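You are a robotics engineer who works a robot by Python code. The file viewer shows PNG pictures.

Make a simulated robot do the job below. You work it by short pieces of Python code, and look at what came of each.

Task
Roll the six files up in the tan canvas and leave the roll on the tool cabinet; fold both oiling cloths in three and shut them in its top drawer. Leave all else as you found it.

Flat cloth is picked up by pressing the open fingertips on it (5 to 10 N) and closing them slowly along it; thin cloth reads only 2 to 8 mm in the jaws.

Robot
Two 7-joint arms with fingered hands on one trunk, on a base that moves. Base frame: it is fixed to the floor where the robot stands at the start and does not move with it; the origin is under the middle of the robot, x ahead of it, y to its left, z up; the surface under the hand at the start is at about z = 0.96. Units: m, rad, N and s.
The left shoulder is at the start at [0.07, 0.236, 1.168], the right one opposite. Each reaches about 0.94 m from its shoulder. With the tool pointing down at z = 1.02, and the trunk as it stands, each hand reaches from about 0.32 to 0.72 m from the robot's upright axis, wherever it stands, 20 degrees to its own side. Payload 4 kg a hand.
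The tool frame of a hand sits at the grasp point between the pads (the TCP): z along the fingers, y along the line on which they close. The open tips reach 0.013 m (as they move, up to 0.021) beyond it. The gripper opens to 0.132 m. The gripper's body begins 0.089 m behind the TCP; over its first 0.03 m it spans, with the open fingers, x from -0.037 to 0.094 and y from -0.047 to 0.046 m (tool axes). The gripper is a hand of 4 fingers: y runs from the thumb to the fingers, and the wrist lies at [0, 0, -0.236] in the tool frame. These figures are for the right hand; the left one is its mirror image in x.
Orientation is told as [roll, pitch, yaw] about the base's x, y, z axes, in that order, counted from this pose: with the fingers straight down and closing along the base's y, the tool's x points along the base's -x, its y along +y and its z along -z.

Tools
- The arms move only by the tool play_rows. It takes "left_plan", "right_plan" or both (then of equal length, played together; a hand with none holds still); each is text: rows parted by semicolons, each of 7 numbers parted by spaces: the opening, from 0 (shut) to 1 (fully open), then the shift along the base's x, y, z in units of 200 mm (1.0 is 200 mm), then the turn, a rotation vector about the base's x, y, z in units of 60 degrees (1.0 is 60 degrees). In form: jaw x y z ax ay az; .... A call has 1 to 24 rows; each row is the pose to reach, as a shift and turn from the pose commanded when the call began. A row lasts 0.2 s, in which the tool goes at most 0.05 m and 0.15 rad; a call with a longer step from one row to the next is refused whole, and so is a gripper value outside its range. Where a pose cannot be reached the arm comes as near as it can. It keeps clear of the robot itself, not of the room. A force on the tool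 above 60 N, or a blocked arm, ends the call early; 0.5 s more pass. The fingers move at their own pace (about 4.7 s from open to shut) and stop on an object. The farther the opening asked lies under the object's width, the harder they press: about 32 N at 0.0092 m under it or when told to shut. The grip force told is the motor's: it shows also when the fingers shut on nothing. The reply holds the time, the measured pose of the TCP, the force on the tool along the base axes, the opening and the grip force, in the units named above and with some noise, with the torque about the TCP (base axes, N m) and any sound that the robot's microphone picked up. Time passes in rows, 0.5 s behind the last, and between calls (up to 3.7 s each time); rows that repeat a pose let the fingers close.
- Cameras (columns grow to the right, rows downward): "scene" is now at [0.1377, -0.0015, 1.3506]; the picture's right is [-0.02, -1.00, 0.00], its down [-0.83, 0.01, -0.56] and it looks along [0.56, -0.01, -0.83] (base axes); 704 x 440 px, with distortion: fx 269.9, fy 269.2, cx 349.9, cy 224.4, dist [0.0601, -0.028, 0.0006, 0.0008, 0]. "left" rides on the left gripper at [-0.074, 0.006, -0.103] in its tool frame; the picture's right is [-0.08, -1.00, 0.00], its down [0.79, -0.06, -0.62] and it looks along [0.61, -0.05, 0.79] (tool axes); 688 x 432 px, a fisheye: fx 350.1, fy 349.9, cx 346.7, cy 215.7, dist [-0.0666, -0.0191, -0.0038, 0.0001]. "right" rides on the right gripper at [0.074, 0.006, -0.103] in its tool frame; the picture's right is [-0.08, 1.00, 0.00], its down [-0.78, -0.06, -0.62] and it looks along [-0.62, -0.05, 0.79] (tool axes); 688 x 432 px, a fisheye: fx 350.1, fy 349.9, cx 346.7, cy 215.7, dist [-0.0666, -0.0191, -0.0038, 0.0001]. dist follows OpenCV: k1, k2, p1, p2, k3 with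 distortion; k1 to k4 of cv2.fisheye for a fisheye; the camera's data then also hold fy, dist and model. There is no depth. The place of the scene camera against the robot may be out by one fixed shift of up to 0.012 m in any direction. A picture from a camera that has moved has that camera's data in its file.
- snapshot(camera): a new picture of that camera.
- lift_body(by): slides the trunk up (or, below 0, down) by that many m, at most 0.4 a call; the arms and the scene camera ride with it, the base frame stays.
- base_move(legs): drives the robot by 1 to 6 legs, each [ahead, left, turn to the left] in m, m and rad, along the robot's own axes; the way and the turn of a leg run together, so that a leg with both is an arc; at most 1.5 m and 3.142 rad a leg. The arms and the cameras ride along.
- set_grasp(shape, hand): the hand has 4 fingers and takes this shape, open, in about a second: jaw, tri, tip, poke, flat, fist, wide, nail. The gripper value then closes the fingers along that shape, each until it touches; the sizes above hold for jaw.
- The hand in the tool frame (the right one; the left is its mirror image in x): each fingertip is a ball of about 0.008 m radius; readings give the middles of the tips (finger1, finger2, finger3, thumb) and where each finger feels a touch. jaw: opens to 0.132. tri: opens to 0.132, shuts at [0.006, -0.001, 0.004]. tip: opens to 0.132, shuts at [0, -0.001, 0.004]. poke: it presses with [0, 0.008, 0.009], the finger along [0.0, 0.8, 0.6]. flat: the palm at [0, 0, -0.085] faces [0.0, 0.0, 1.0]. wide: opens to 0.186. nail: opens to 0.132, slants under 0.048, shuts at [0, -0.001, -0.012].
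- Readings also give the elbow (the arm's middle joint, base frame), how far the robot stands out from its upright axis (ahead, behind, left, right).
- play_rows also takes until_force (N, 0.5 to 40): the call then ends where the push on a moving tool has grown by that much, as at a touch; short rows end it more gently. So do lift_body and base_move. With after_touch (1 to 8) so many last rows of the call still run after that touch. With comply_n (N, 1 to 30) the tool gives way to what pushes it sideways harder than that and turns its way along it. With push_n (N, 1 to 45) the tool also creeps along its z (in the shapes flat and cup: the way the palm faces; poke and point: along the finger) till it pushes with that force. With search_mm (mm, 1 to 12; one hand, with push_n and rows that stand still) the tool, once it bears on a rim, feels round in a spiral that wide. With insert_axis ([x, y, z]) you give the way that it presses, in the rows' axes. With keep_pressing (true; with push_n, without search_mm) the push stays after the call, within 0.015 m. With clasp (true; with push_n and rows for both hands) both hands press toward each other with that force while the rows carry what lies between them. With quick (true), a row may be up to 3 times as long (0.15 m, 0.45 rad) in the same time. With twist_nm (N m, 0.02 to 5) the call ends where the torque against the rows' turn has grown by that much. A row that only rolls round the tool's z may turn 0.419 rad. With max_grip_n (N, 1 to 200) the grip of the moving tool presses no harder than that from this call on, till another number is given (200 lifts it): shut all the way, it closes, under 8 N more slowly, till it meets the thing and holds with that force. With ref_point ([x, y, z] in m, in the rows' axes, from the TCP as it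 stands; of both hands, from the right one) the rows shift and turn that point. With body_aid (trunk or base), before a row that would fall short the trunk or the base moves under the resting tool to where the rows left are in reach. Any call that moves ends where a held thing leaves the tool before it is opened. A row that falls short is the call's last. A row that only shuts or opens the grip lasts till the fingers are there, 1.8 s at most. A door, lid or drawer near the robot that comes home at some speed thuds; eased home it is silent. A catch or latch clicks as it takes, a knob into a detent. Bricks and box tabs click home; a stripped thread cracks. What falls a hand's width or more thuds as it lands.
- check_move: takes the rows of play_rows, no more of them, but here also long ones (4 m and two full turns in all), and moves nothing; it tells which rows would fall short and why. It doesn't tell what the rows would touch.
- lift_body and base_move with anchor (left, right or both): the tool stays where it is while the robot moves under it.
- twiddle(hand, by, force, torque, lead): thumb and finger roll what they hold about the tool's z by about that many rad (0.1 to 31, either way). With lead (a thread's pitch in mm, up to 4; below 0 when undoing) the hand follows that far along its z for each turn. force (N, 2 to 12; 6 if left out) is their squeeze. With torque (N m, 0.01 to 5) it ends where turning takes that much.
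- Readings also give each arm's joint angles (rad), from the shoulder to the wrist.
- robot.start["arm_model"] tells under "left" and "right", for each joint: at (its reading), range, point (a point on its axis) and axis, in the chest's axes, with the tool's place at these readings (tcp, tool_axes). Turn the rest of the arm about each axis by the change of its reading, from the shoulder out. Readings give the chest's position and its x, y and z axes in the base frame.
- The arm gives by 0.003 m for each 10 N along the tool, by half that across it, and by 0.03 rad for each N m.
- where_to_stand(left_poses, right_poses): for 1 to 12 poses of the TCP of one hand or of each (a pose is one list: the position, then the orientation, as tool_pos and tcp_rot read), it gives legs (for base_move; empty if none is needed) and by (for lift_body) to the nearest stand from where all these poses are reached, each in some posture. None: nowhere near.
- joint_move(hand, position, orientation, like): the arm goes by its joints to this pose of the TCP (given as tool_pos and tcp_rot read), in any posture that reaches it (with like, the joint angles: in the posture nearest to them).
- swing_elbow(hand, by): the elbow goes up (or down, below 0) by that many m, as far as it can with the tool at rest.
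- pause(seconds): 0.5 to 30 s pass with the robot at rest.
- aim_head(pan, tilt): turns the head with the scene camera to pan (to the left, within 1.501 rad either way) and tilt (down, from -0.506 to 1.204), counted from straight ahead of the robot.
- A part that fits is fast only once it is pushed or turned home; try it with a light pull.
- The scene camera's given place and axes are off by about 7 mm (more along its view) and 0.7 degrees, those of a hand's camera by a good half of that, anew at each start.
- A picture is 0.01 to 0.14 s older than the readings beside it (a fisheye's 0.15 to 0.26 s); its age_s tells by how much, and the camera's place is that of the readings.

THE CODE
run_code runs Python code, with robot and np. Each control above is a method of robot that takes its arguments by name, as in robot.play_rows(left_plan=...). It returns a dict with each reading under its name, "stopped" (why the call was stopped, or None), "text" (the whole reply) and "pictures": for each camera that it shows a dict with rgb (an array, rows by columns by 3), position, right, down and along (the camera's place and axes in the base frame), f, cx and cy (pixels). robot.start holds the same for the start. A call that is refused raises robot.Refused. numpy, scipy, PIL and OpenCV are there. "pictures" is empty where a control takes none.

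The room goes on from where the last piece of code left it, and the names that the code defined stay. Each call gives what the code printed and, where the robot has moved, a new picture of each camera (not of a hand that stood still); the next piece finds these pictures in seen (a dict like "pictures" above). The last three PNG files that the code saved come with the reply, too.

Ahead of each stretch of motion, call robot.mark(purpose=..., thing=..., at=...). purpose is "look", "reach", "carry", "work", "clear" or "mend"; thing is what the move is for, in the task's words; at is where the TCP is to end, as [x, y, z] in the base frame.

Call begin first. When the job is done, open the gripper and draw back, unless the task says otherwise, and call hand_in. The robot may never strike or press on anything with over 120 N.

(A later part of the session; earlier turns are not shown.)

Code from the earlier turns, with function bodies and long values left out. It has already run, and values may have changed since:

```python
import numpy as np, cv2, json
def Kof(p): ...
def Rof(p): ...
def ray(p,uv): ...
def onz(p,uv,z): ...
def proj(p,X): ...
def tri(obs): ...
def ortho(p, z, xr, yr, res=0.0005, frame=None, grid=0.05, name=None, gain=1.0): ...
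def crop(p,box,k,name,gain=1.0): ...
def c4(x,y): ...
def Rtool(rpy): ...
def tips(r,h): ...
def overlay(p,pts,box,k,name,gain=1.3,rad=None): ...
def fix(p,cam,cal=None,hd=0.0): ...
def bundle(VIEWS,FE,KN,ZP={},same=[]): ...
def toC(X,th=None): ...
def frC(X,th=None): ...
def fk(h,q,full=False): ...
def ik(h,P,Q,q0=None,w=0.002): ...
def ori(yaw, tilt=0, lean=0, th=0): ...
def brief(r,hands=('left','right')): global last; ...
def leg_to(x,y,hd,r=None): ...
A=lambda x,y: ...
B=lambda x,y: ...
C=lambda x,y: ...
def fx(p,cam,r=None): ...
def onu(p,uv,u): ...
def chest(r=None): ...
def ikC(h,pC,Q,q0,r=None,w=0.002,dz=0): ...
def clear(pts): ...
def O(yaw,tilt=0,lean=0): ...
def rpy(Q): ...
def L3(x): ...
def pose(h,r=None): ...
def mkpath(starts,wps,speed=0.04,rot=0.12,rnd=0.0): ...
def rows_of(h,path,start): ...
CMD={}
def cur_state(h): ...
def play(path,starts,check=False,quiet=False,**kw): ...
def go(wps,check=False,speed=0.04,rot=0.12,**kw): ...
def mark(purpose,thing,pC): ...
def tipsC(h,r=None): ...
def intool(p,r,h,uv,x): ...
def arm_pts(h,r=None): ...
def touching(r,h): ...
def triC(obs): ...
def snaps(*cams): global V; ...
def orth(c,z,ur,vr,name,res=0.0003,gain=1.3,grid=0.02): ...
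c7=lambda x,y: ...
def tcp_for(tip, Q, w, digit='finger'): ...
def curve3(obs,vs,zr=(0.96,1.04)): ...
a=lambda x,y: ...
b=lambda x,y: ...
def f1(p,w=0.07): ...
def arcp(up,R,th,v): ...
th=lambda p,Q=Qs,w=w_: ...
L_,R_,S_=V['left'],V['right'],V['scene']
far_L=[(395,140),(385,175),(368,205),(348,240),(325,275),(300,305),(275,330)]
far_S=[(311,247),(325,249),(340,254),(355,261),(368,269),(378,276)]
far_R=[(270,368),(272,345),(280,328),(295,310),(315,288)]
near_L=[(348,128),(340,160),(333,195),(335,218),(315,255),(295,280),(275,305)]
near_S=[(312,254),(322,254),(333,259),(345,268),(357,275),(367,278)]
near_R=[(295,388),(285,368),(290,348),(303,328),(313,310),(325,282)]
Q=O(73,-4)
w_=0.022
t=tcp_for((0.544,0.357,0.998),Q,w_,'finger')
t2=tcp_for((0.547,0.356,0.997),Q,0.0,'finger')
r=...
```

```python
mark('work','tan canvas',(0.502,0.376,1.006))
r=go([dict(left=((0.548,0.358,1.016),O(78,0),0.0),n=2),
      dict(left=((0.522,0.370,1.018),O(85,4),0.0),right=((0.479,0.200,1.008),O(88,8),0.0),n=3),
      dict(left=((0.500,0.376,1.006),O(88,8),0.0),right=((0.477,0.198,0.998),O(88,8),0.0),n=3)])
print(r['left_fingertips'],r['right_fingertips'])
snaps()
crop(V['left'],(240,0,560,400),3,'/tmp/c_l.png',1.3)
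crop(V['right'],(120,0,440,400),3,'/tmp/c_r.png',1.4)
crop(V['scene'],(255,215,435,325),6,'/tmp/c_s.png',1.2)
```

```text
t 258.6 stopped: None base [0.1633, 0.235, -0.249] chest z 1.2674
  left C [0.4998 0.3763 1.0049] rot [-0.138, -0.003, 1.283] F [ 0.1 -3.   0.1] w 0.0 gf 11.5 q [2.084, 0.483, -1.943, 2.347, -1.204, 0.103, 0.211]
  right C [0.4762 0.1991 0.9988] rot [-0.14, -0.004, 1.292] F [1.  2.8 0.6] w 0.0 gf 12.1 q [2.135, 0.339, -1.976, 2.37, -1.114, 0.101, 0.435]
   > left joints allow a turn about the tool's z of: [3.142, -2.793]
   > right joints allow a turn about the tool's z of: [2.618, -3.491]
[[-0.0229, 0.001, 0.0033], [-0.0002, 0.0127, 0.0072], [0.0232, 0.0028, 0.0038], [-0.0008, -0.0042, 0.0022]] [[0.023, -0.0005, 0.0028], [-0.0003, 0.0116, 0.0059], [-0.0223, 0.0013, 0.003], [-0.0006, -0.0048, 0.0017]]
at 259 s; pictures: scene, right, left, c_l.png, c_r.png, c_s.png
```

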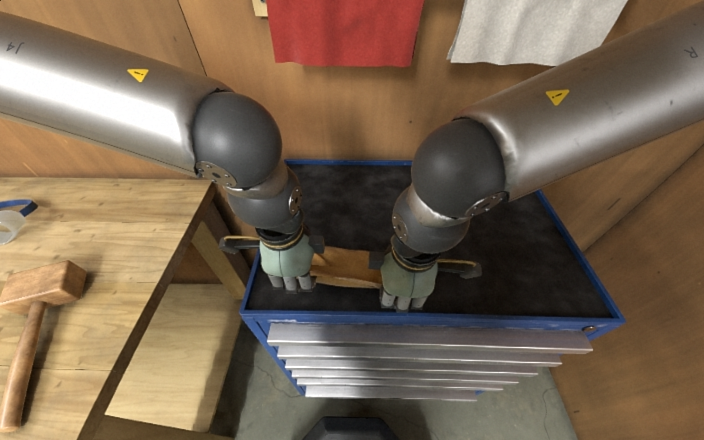

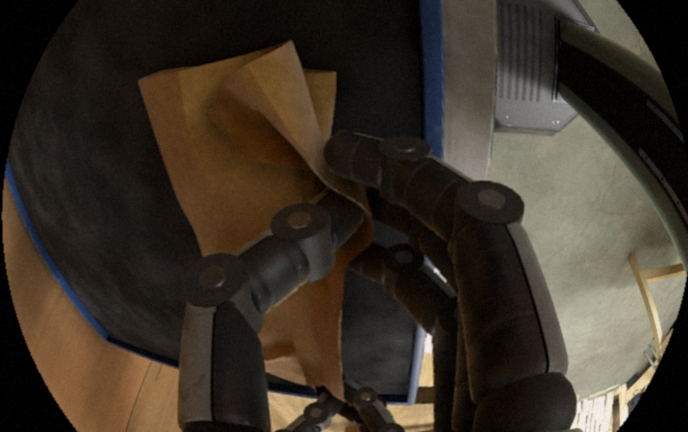

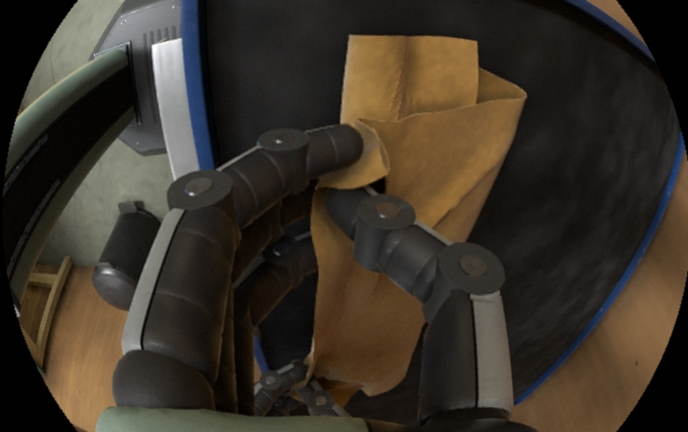

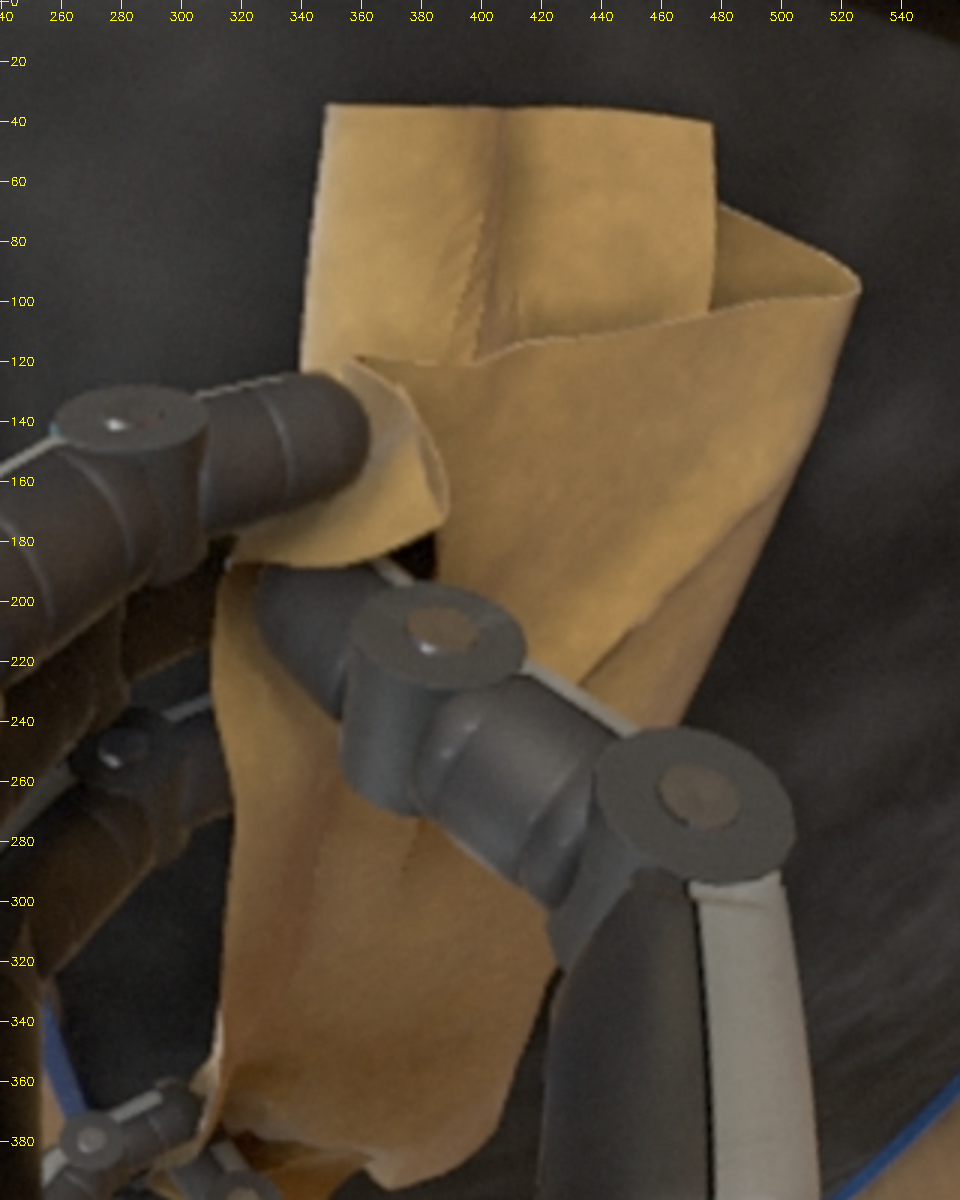

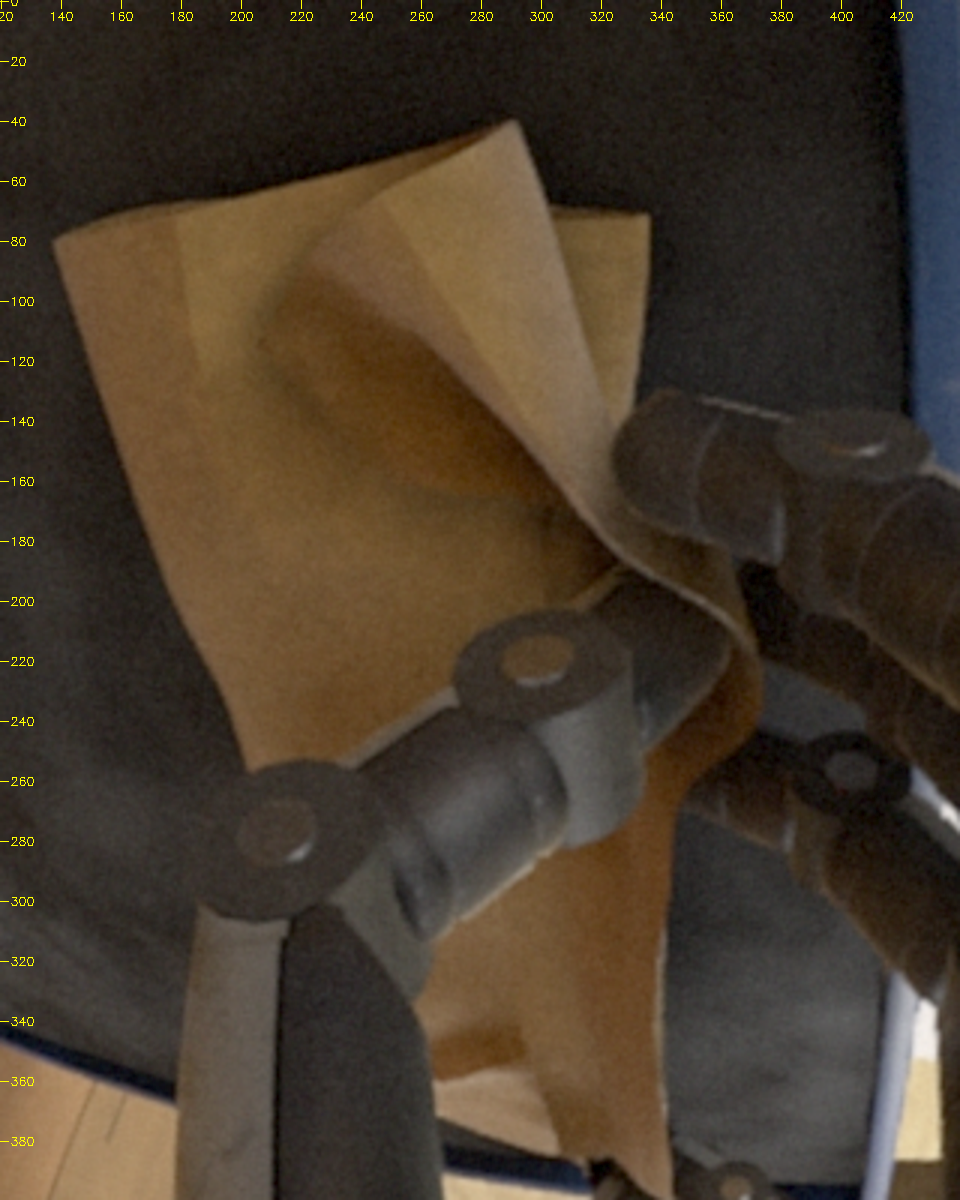

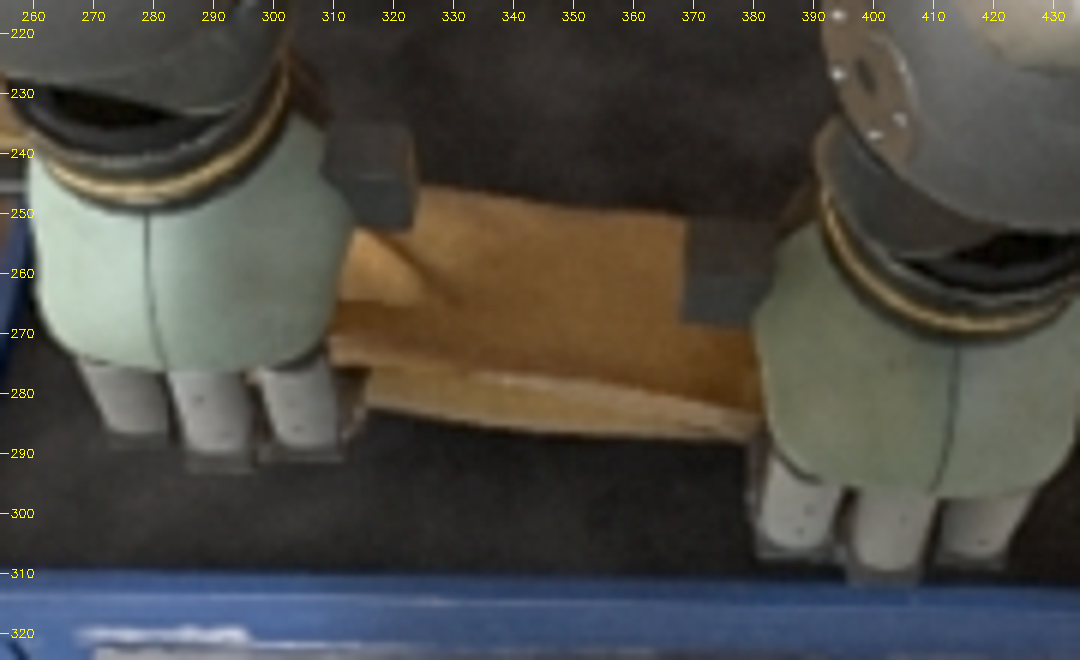

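```python
mark('work','tan canvas',(0.475,0.21,0.995))
r=go([dict(left=((0.492,0.386,0.999),O(88,6),0.0),right=((0.476,0.212,0.996),O(88,6),0.0),n=3),
      dict(left=((0.478,0.386,0.999),O(88,4),0.022),right=((0.463,0.212,0.996),O(88,4),0.022),n=5)],quiet=True)
print(r['stopped'])
mark('clear','tan canvas',(0.50,0.21,1.05))
r=go([dict(left=((0.476,0.384,1.022),O(88,2),0.04),right=((0.462,0.212,1.02),O(88,2),0.04),n=3),
      dict(left=((0.51,0.375,1.045),O(88,0),0.066),right=((0.495,0.212,1.045),O(88,0),0.066),n=5)])
snaps()
crop(V['left'],(200,0,520,400),3,'/tmp/c_l.png',1.3)
crop(V['right'],(160,0,480,400),3,'/tmp/c_r.png',1.4)
crop(V['scene'],(255,215,435,325),6,'/tmp/c_s.png',1.2)
```

```text
None
t 263.8 stopped: None base [0.1633, 0.235, -0.249] chest z 1.2687
  left C [0.5102 0.3749 1.0441] rot [-0.002, 0.003, 1.285] F [ 0.5 -0.2 -0.1] w 0.0648 gf 0.0 q [2.147, 0.501, -1.925, 2.206, -1.216, 0.361, 0.075]
  right C [0.494  0.2117 1.045 ] rot [-0.002, 0.002, 1.285] F [-0.3 -0.8  0.1] w 0.0639 gf 0.1 q [2.187, 0.361, -1.929, 2.197, -1.133, 0.389, 0.284]
   > left joints allow a turn about the tool's z of: [3.142, -2.967]
   > right joints allow a turn about the tool's z of: [2.618, -3.316]
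at 264 s; pictures: scene, right, left, c_l.png, c_r.png, c_s.png
```

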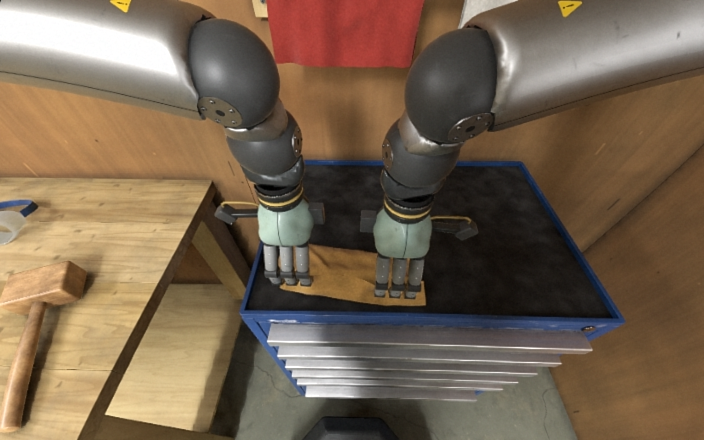

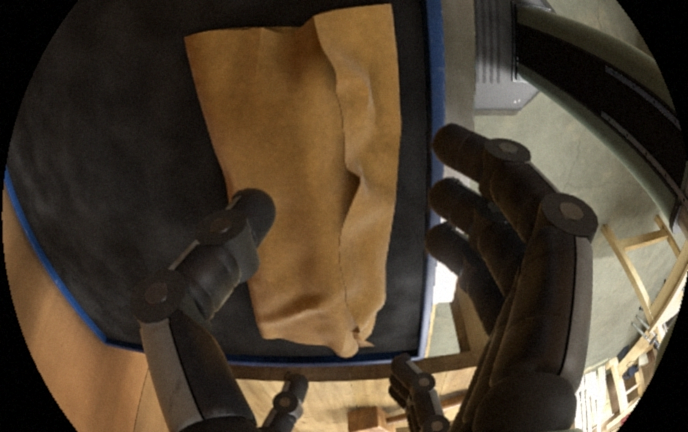

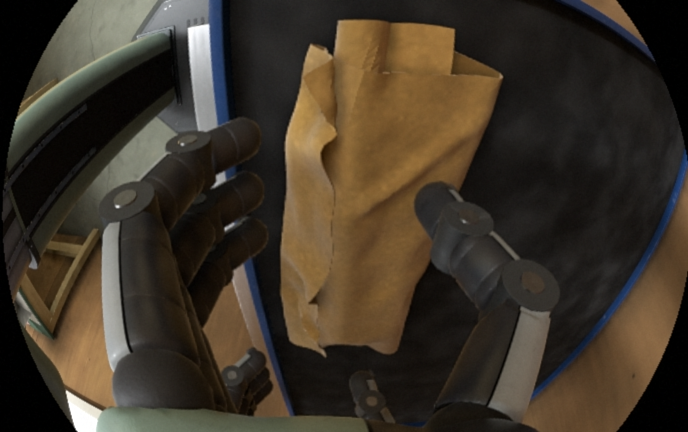

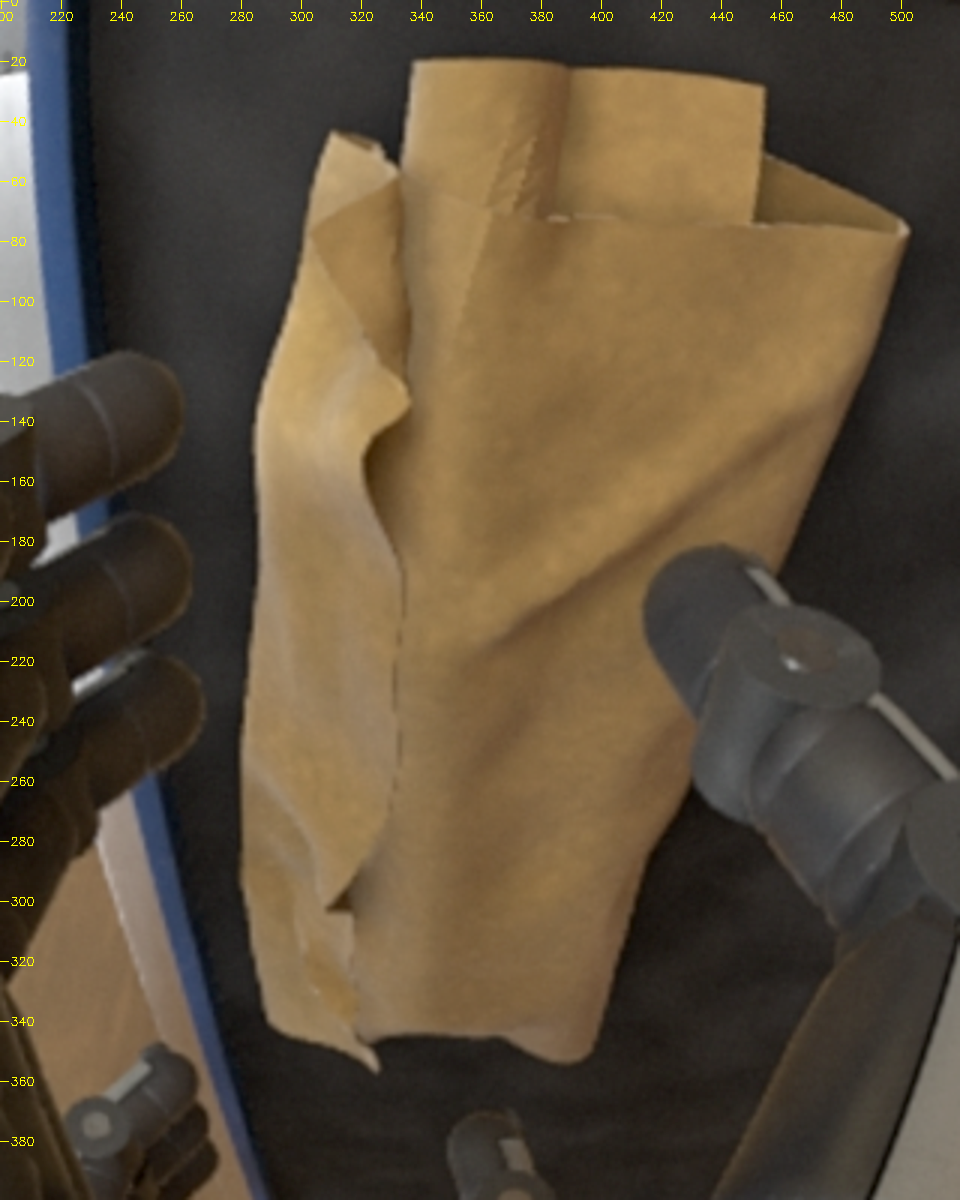

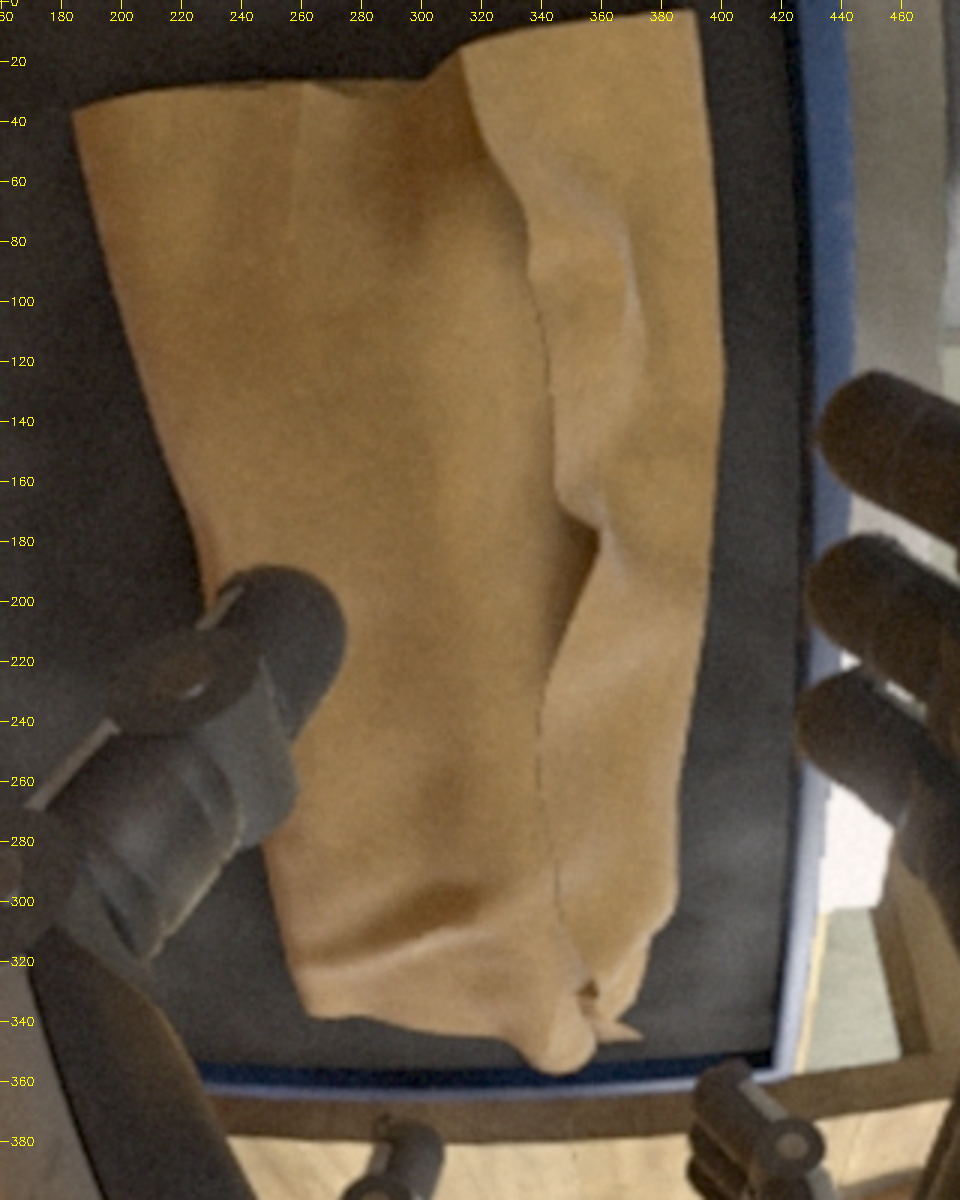

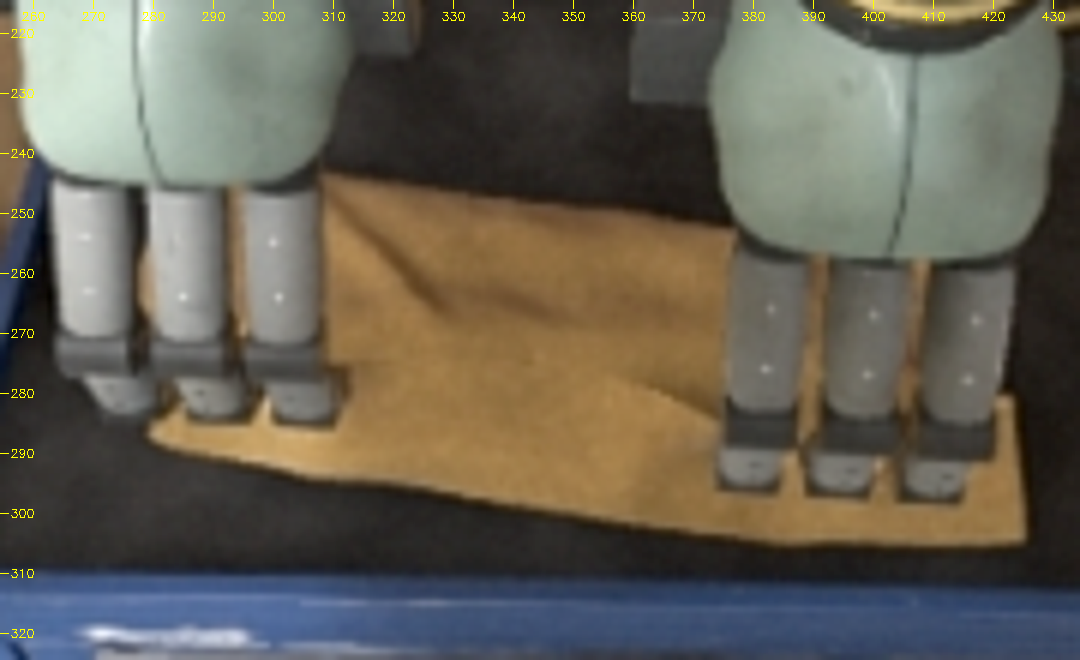

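```python
L_,R_,S_=V['left'],V['right'],V['scene']
print('tunnel apex',triC([(L_,(309,302)),(R_,(359,175))]))
print('hem R corner',triC([(L_,(326,357)),(R_,(313,15)),(S_,(423,280))]))
print('fold R',triC([(L_,(288,340)),(R_,(391,3)),(S_,(425.5,305))]))
print('far R',triC([(L_,(397,348)),(R_,(184,37))]))
print('far L',triC([(L_,(502,76)),(R_,(264,338))]))
print('left tip',triC([(L_,(310,43)),(R_,(373,345)),(S_,(279,287))]))
print('left hem bump',triC([(L_,(336,133)),(R_,(355,327))]))
vs=np.arange(0.16,0.40,0.02)
e_L=[(336,133),(322,150),(330,180),(334,200),(332,240),(328,275),(310,301),(318,305),(319,340)]
e_R=[(355,327),(345,300),(340,265),(341,235),(350,200),(359,175),(346,166),(343,130),(337,90),(332,60),(313,15)]
print('hem edge',curve3([(L_,e_L),(R_,e_R)],vs,(0.96,1.02)).round(3))
f_L=[(305,75),(292,115),(285,145),(285,190),(281,240),(281,290),(288,340)]
f_R=[(373,330),(384,300),(387,270),(393,215),(399,160),(400,110),(397,60),(391,3)]
f_S=[(279,287),(290,291),(305,294),(325,296),(345,299.5),(365,303),(385,305),(405,305),(425,305)]
print('fold',curve3([(L_,f_L),(R_,f_R),(S_,f_S)],vs,(0.955,1.0)).round(3))
b_L=[(502,76),(488,120),(470,165),(430,260),(415,290),(405,320),(397,348)]
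b_R=[(184,37),(197,85),(212,140),(227,185),(248,280),(257,320),(264,338)]
b_S=[(308,243.5),(330,246),(350,249),(376,252.5)]
print('far side',curve3([(L_,b_L),(R_,b_R)],vs,(0.955,1.0)).round(3))
orth('left',0.975,(0.43,0.63),(0.12,0.46),'/tmp/o_l.png',res=0.0003)
orth('right',0.975,(0.43,0.63),(0.12,0.46),'/tmp/o_r.png',res=0.0003)
```

```text
tunnel apex (array([0.4902, 0.2347, 0.9824]), [0.0003, 0.0003])
hem R corner (array([0.5036, 0.1435, 0.9831]), [0.0014, 0.0007, 0.002])
fold R (array([0.464 , 0.1415, 0.9632]), [0.0011, 0.001, 0.0013])
far R (array([0.5755, 0.1402, 0.9688]), [0.0007, 0.0007])
far L (array([0.598 , 0.4141, 0.9716]), [0.0002, 0.0002])
left tip (array([0.4918, 0.4204, 0.9767]), [0.0023, 0.0029, 0.0043])
left hem bump (array([0.5066, 0.3767, 0.9863]), [0.001, 0.001])
hem edge [[0.16  0.498 0.977 0.004 2.   ]
 [0.18  0.497 0.984 0.    2.   ]
 [0.2   0.497 0.98  0.    2.   ]
 [0.22  0.497 0.981 0.    2.   ]
 [0.24  0.499 1.018 0.    2.   ]
 [0.26  0.5   0.985 0.    2.   ]
 [0.28  0.506 0.978 0.    2.   ]
 [0.3   0.506 1.012 0.    2.   ]
 [0.32  0.507 1.002 0.    2.   ]
 [0.34  0.508 0.993 0.    2.   ]
 [0.36  0.504 0.998 0.    2.   ]
 [0.38  0.507 0.979 0.    2.   ]]
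fold [[0.16  0.464 0.964 0.001 3.   ]
 [0.18  0.464 0.962 0.    3.   ]
 [0.2   0.464 0.961 0.    3.   ]
 [0.22  0.464 0.961 0.001 3.   ]
 [0.24  0.466 0.961 0.    3.   ]
 [0.26  0.468 0.961 0.001 3.   ]
 [0.28  0.47  0.962 0.001 3.   ]
 [0.3   0.473 0.964 0.001 3.   ]
 [0.32  0.475 0.966 0.    3.   ]
 [0.34  0.477 0.967 0.001 3.   ]
 [0.36  0.479 0.967 0.002 3.   ]
 [0.38  0.483 0.966 0.    3.   ]]
far side [[0.16  0.572 0.975 0.    2.   ]
 [0.18  0.572 0.974 0.    2.   ]
 [0.2   0.571 0.977 0.    2.   ]
 [0.22  0.573 0.972 0.    2.   ]
 [0.24  0.573 0.973 0.    2.   ]
 [0.26  0.574 0.977 0.    2.   ]
 [0.28  0.576 0.978 0.    2.   ]
 [0.3   0.58  0.976 0.    2.   ]
 [0.32  0.584 0.974 0.    2.   ]
 [0.34  0.589 0.968 0.    2.   ]
 [0.36  0.594 0.964 0.    2.   ]
 [0.38  0.599 0.962 0.    2.   ]]
at 264 s; pictures: o_l.png, o_r.png
```

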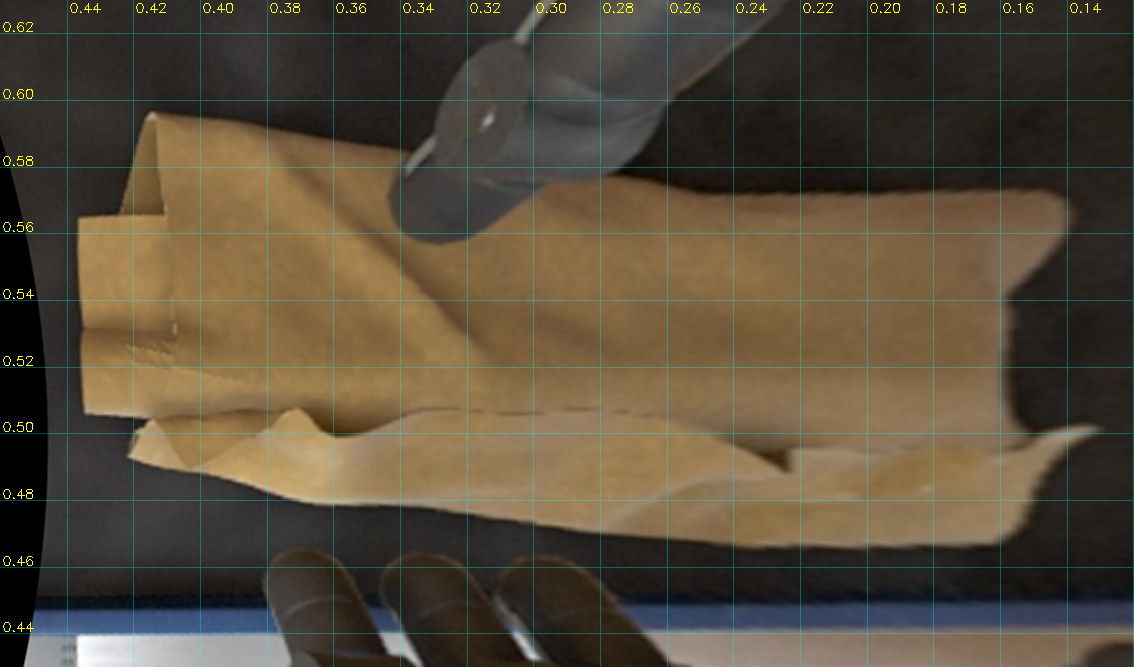

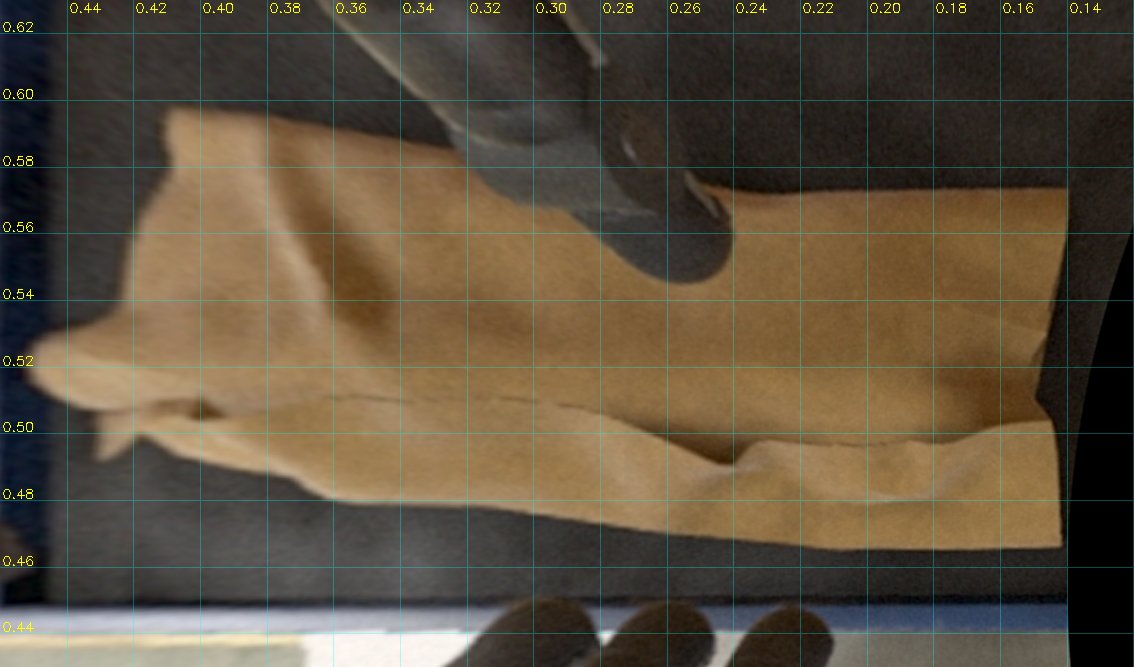

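```python
w_=0.064
Qa=O(90,-14); Qb=O(90,-8)
T=lambda p,Q: (tcp_for(p,Q,w_,'thumb'),Q,w_)
w=[dict(right=T((0.530,0.150,0.995),Qa),left=((0.52,0.40,1.05),O(88,0),0.09),s=0.025),
   dict(right=T((0.524,0.149,0.976),Qa),n=2),
   dict(right=T((0.495,0.150,0.9745),Qa),n=3),
   dict(right=T((0.470,0.156,0.9745),Qb),n=3),
   dict(right=T((0.468,0.20,0.9745),Qb),left=((0.53,0.43,1.05),O(88,0),0.10),s=0.016),
   dict(right=T((0.470,0.26,0.9745),Qb),left=((0.535,0.47,1.05),O(88,0),0.11),s=0.02),
   dict(right=T((0.477,0.33,0.975),Qb),left=((0.54,0.52,1.05),O(88,0),0.115),s=0.02),
   dict(right=T((0.483,0.385,0.975),Qb),left=((0.54,0.55,1.05),O(88,0),0.115),s=0.02),
   dict(right=T((0.470,0.392,0.982),Qb),n=2),
   dict(right=T((0.468,0.385,1.02),Qb),n=2)]
go(w,check=True)
```

```text
29 rows; every row is in reach
left fingertips at the last pose, as now bent (base frame): [[0.628, 0.432, 1.043], [0.621, 0.41, 1.044], [0.615, 0.388, 1.044], [0.7, 0.387, 1.045]]
right fingertips at the last pose, as now bent (base frame): [[0.465, 0.255, 1.029], [0.47, 0.278, 1.028], [0.476, 0.3, 1.028], [0.548, 0.258, 1.019]]
at 264 s; pictures: scene
```

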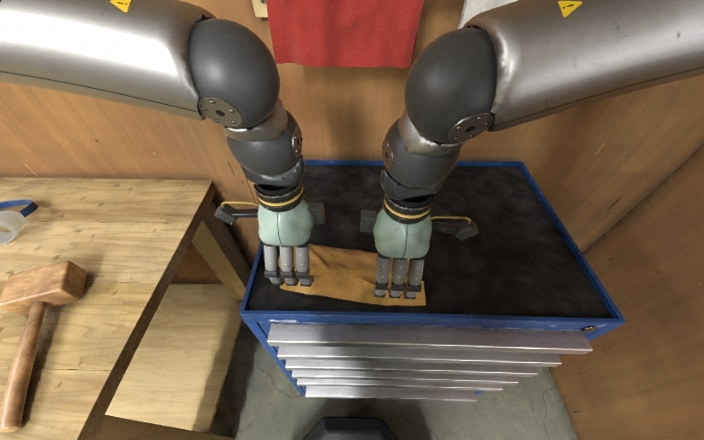

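```python
mark('work','tan canvas',w[4]['right'][0])
r=go(w[:5])
print(tipsC('right'))
snaps()
crop(V['right'],(160,0,520,400),3,'/tmp/c_r.png',1.4)
crop(V['left'],(160,100,480,400),3,'/tmp/c_l.png',1.3)
```

```text
t 267.3 stopped: None base [0.1633, 0.235, -0.249] chest z 1.2685
  left C [0.5308 0.4296 1.049 ] rot [0.0, 0.0, 1.284] F [ 0.3 -0.1  0.3] w 0.0998 gf 0.0 q [2.176, 0.637, -1.981, 2.185, -1.269, 0.37, -0.105]
  right C [0.427  0.2004 0.9834] rot [0.136, -0.002, 1.316] F [ 0.2 -0.9  0.2] w 0.0645 gf 0.0 q [2.053, 0.372, -1.976, 2.318, -1.065, 0.311, 0.344]
   > left joints allow a turn about the tool's z of: [2.967, -3.142]
   > right joints allow a turn about the tool's z of: [2.618, -3.316]
[[0.3864 0.1778 0.9835]
 [0.3867 0.2008 0.9828]
 [0.387  0.2239 0.9824]
 [0.467  0.1999 0.9739]]
at 267 s; pictures: scene, right, left, c_r.png, c_l.png
```

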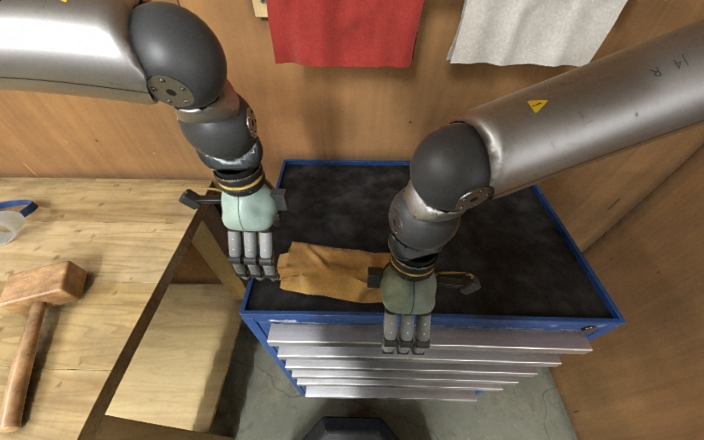

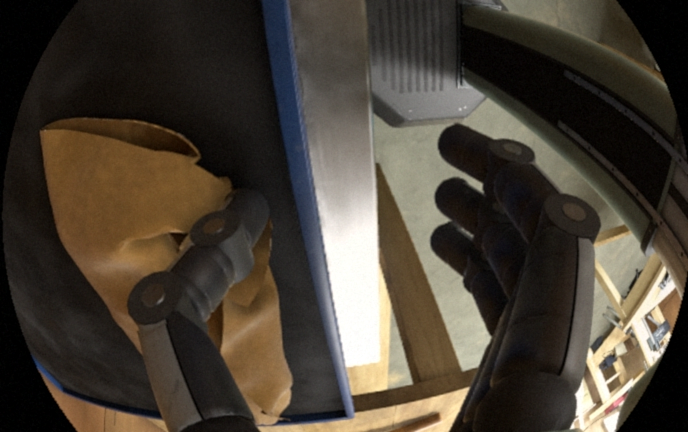

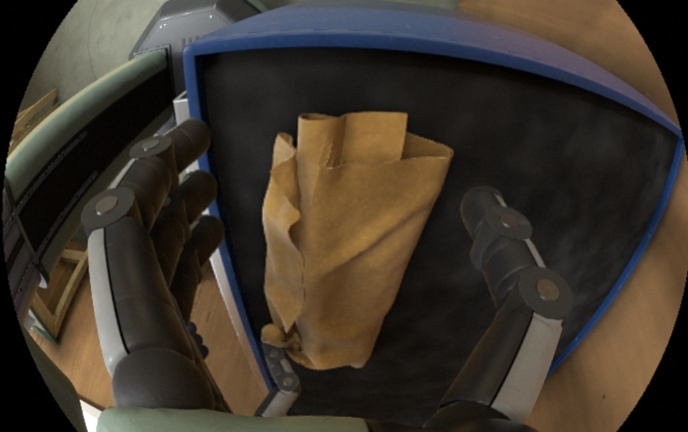

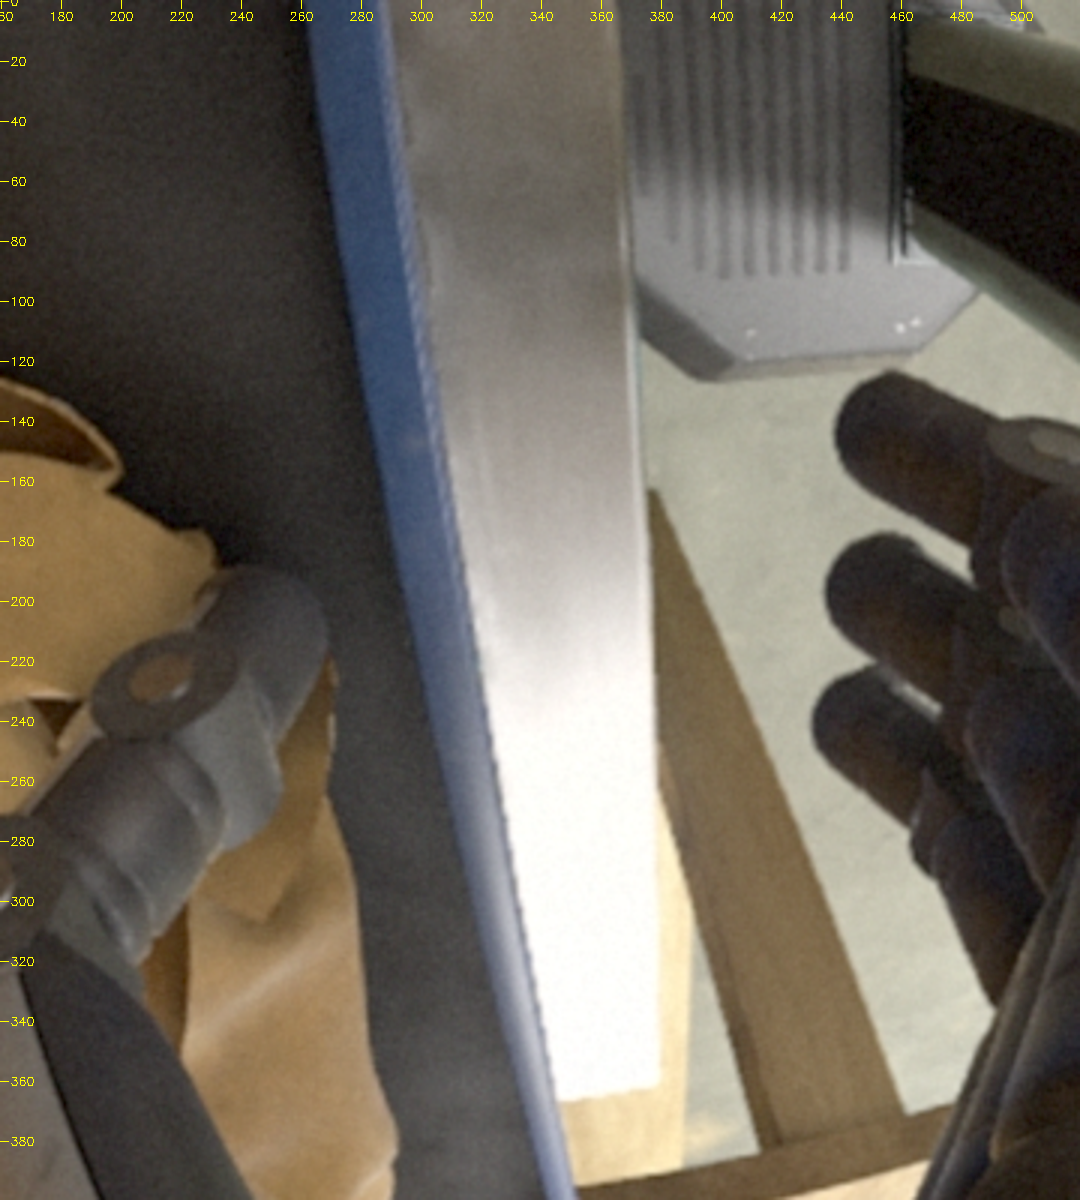

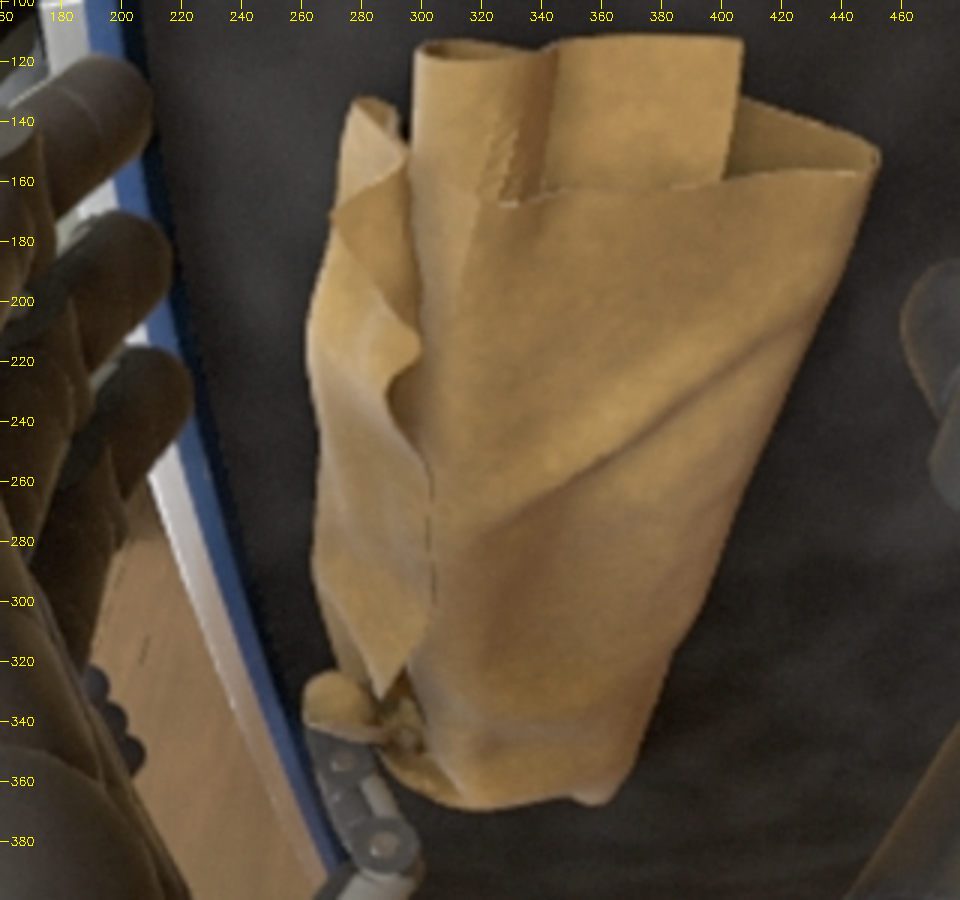

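```python
mark('mend','tan canvas',T((0.46,0.15,1.03),Qb)[0])
r=go([dict(right=T((0.466,0.140,0.973),Qb),left=((0.535,0.39,1.05),O(88,0),0.11),s=0.016),
      dict(right=T((0.455,0.140,0.990),Qb),n=2),
      dict(right=T((0.47,0.16,1.02),Qb),n=2),
      dict(right=((0.50,0.215,1.05),O(90,0),0.09),left=((0.54,0.37,1.05),O(88,0),0.115),n=4)])
snaps()
crop(V['right'],(120,0,480,400),3,'/tmp/c_r.png',1.4)
crop(V['left'],(160,0,480,400),3,'/tmp/c_l.png',1.3)
```

```text
t 270.1 stopped: None base [0.1633, 0.235, -0.249] chest z 1.2681
  left C [0.5404 0.3703 1.0494] rot [0.0, -0.002, 1.284] F [-0.   0.1  0.1] w 0.1135 gf 0.1 q [2.14, 0.464, -1.936, 2.089, -1.237, 0.389, -0.01]
  right C [0.4993 0.2158 1.0501] rot [0.0, 0.002, 1.318] F [-0.2 -0.1  0.4] w 0.0865 gf 0.1 q [2.204, 0.349, -1.936, 2.175, -1.126, 0.41, 0.243]
   > left joints allow a turn about the tool's z of: [3.142, -2.967]
   > right joints allow a turn about the tool's z of: [2.793, -3.316]
at 270 s; pictures: scene, right, left, c_r.png, c_l.png
```

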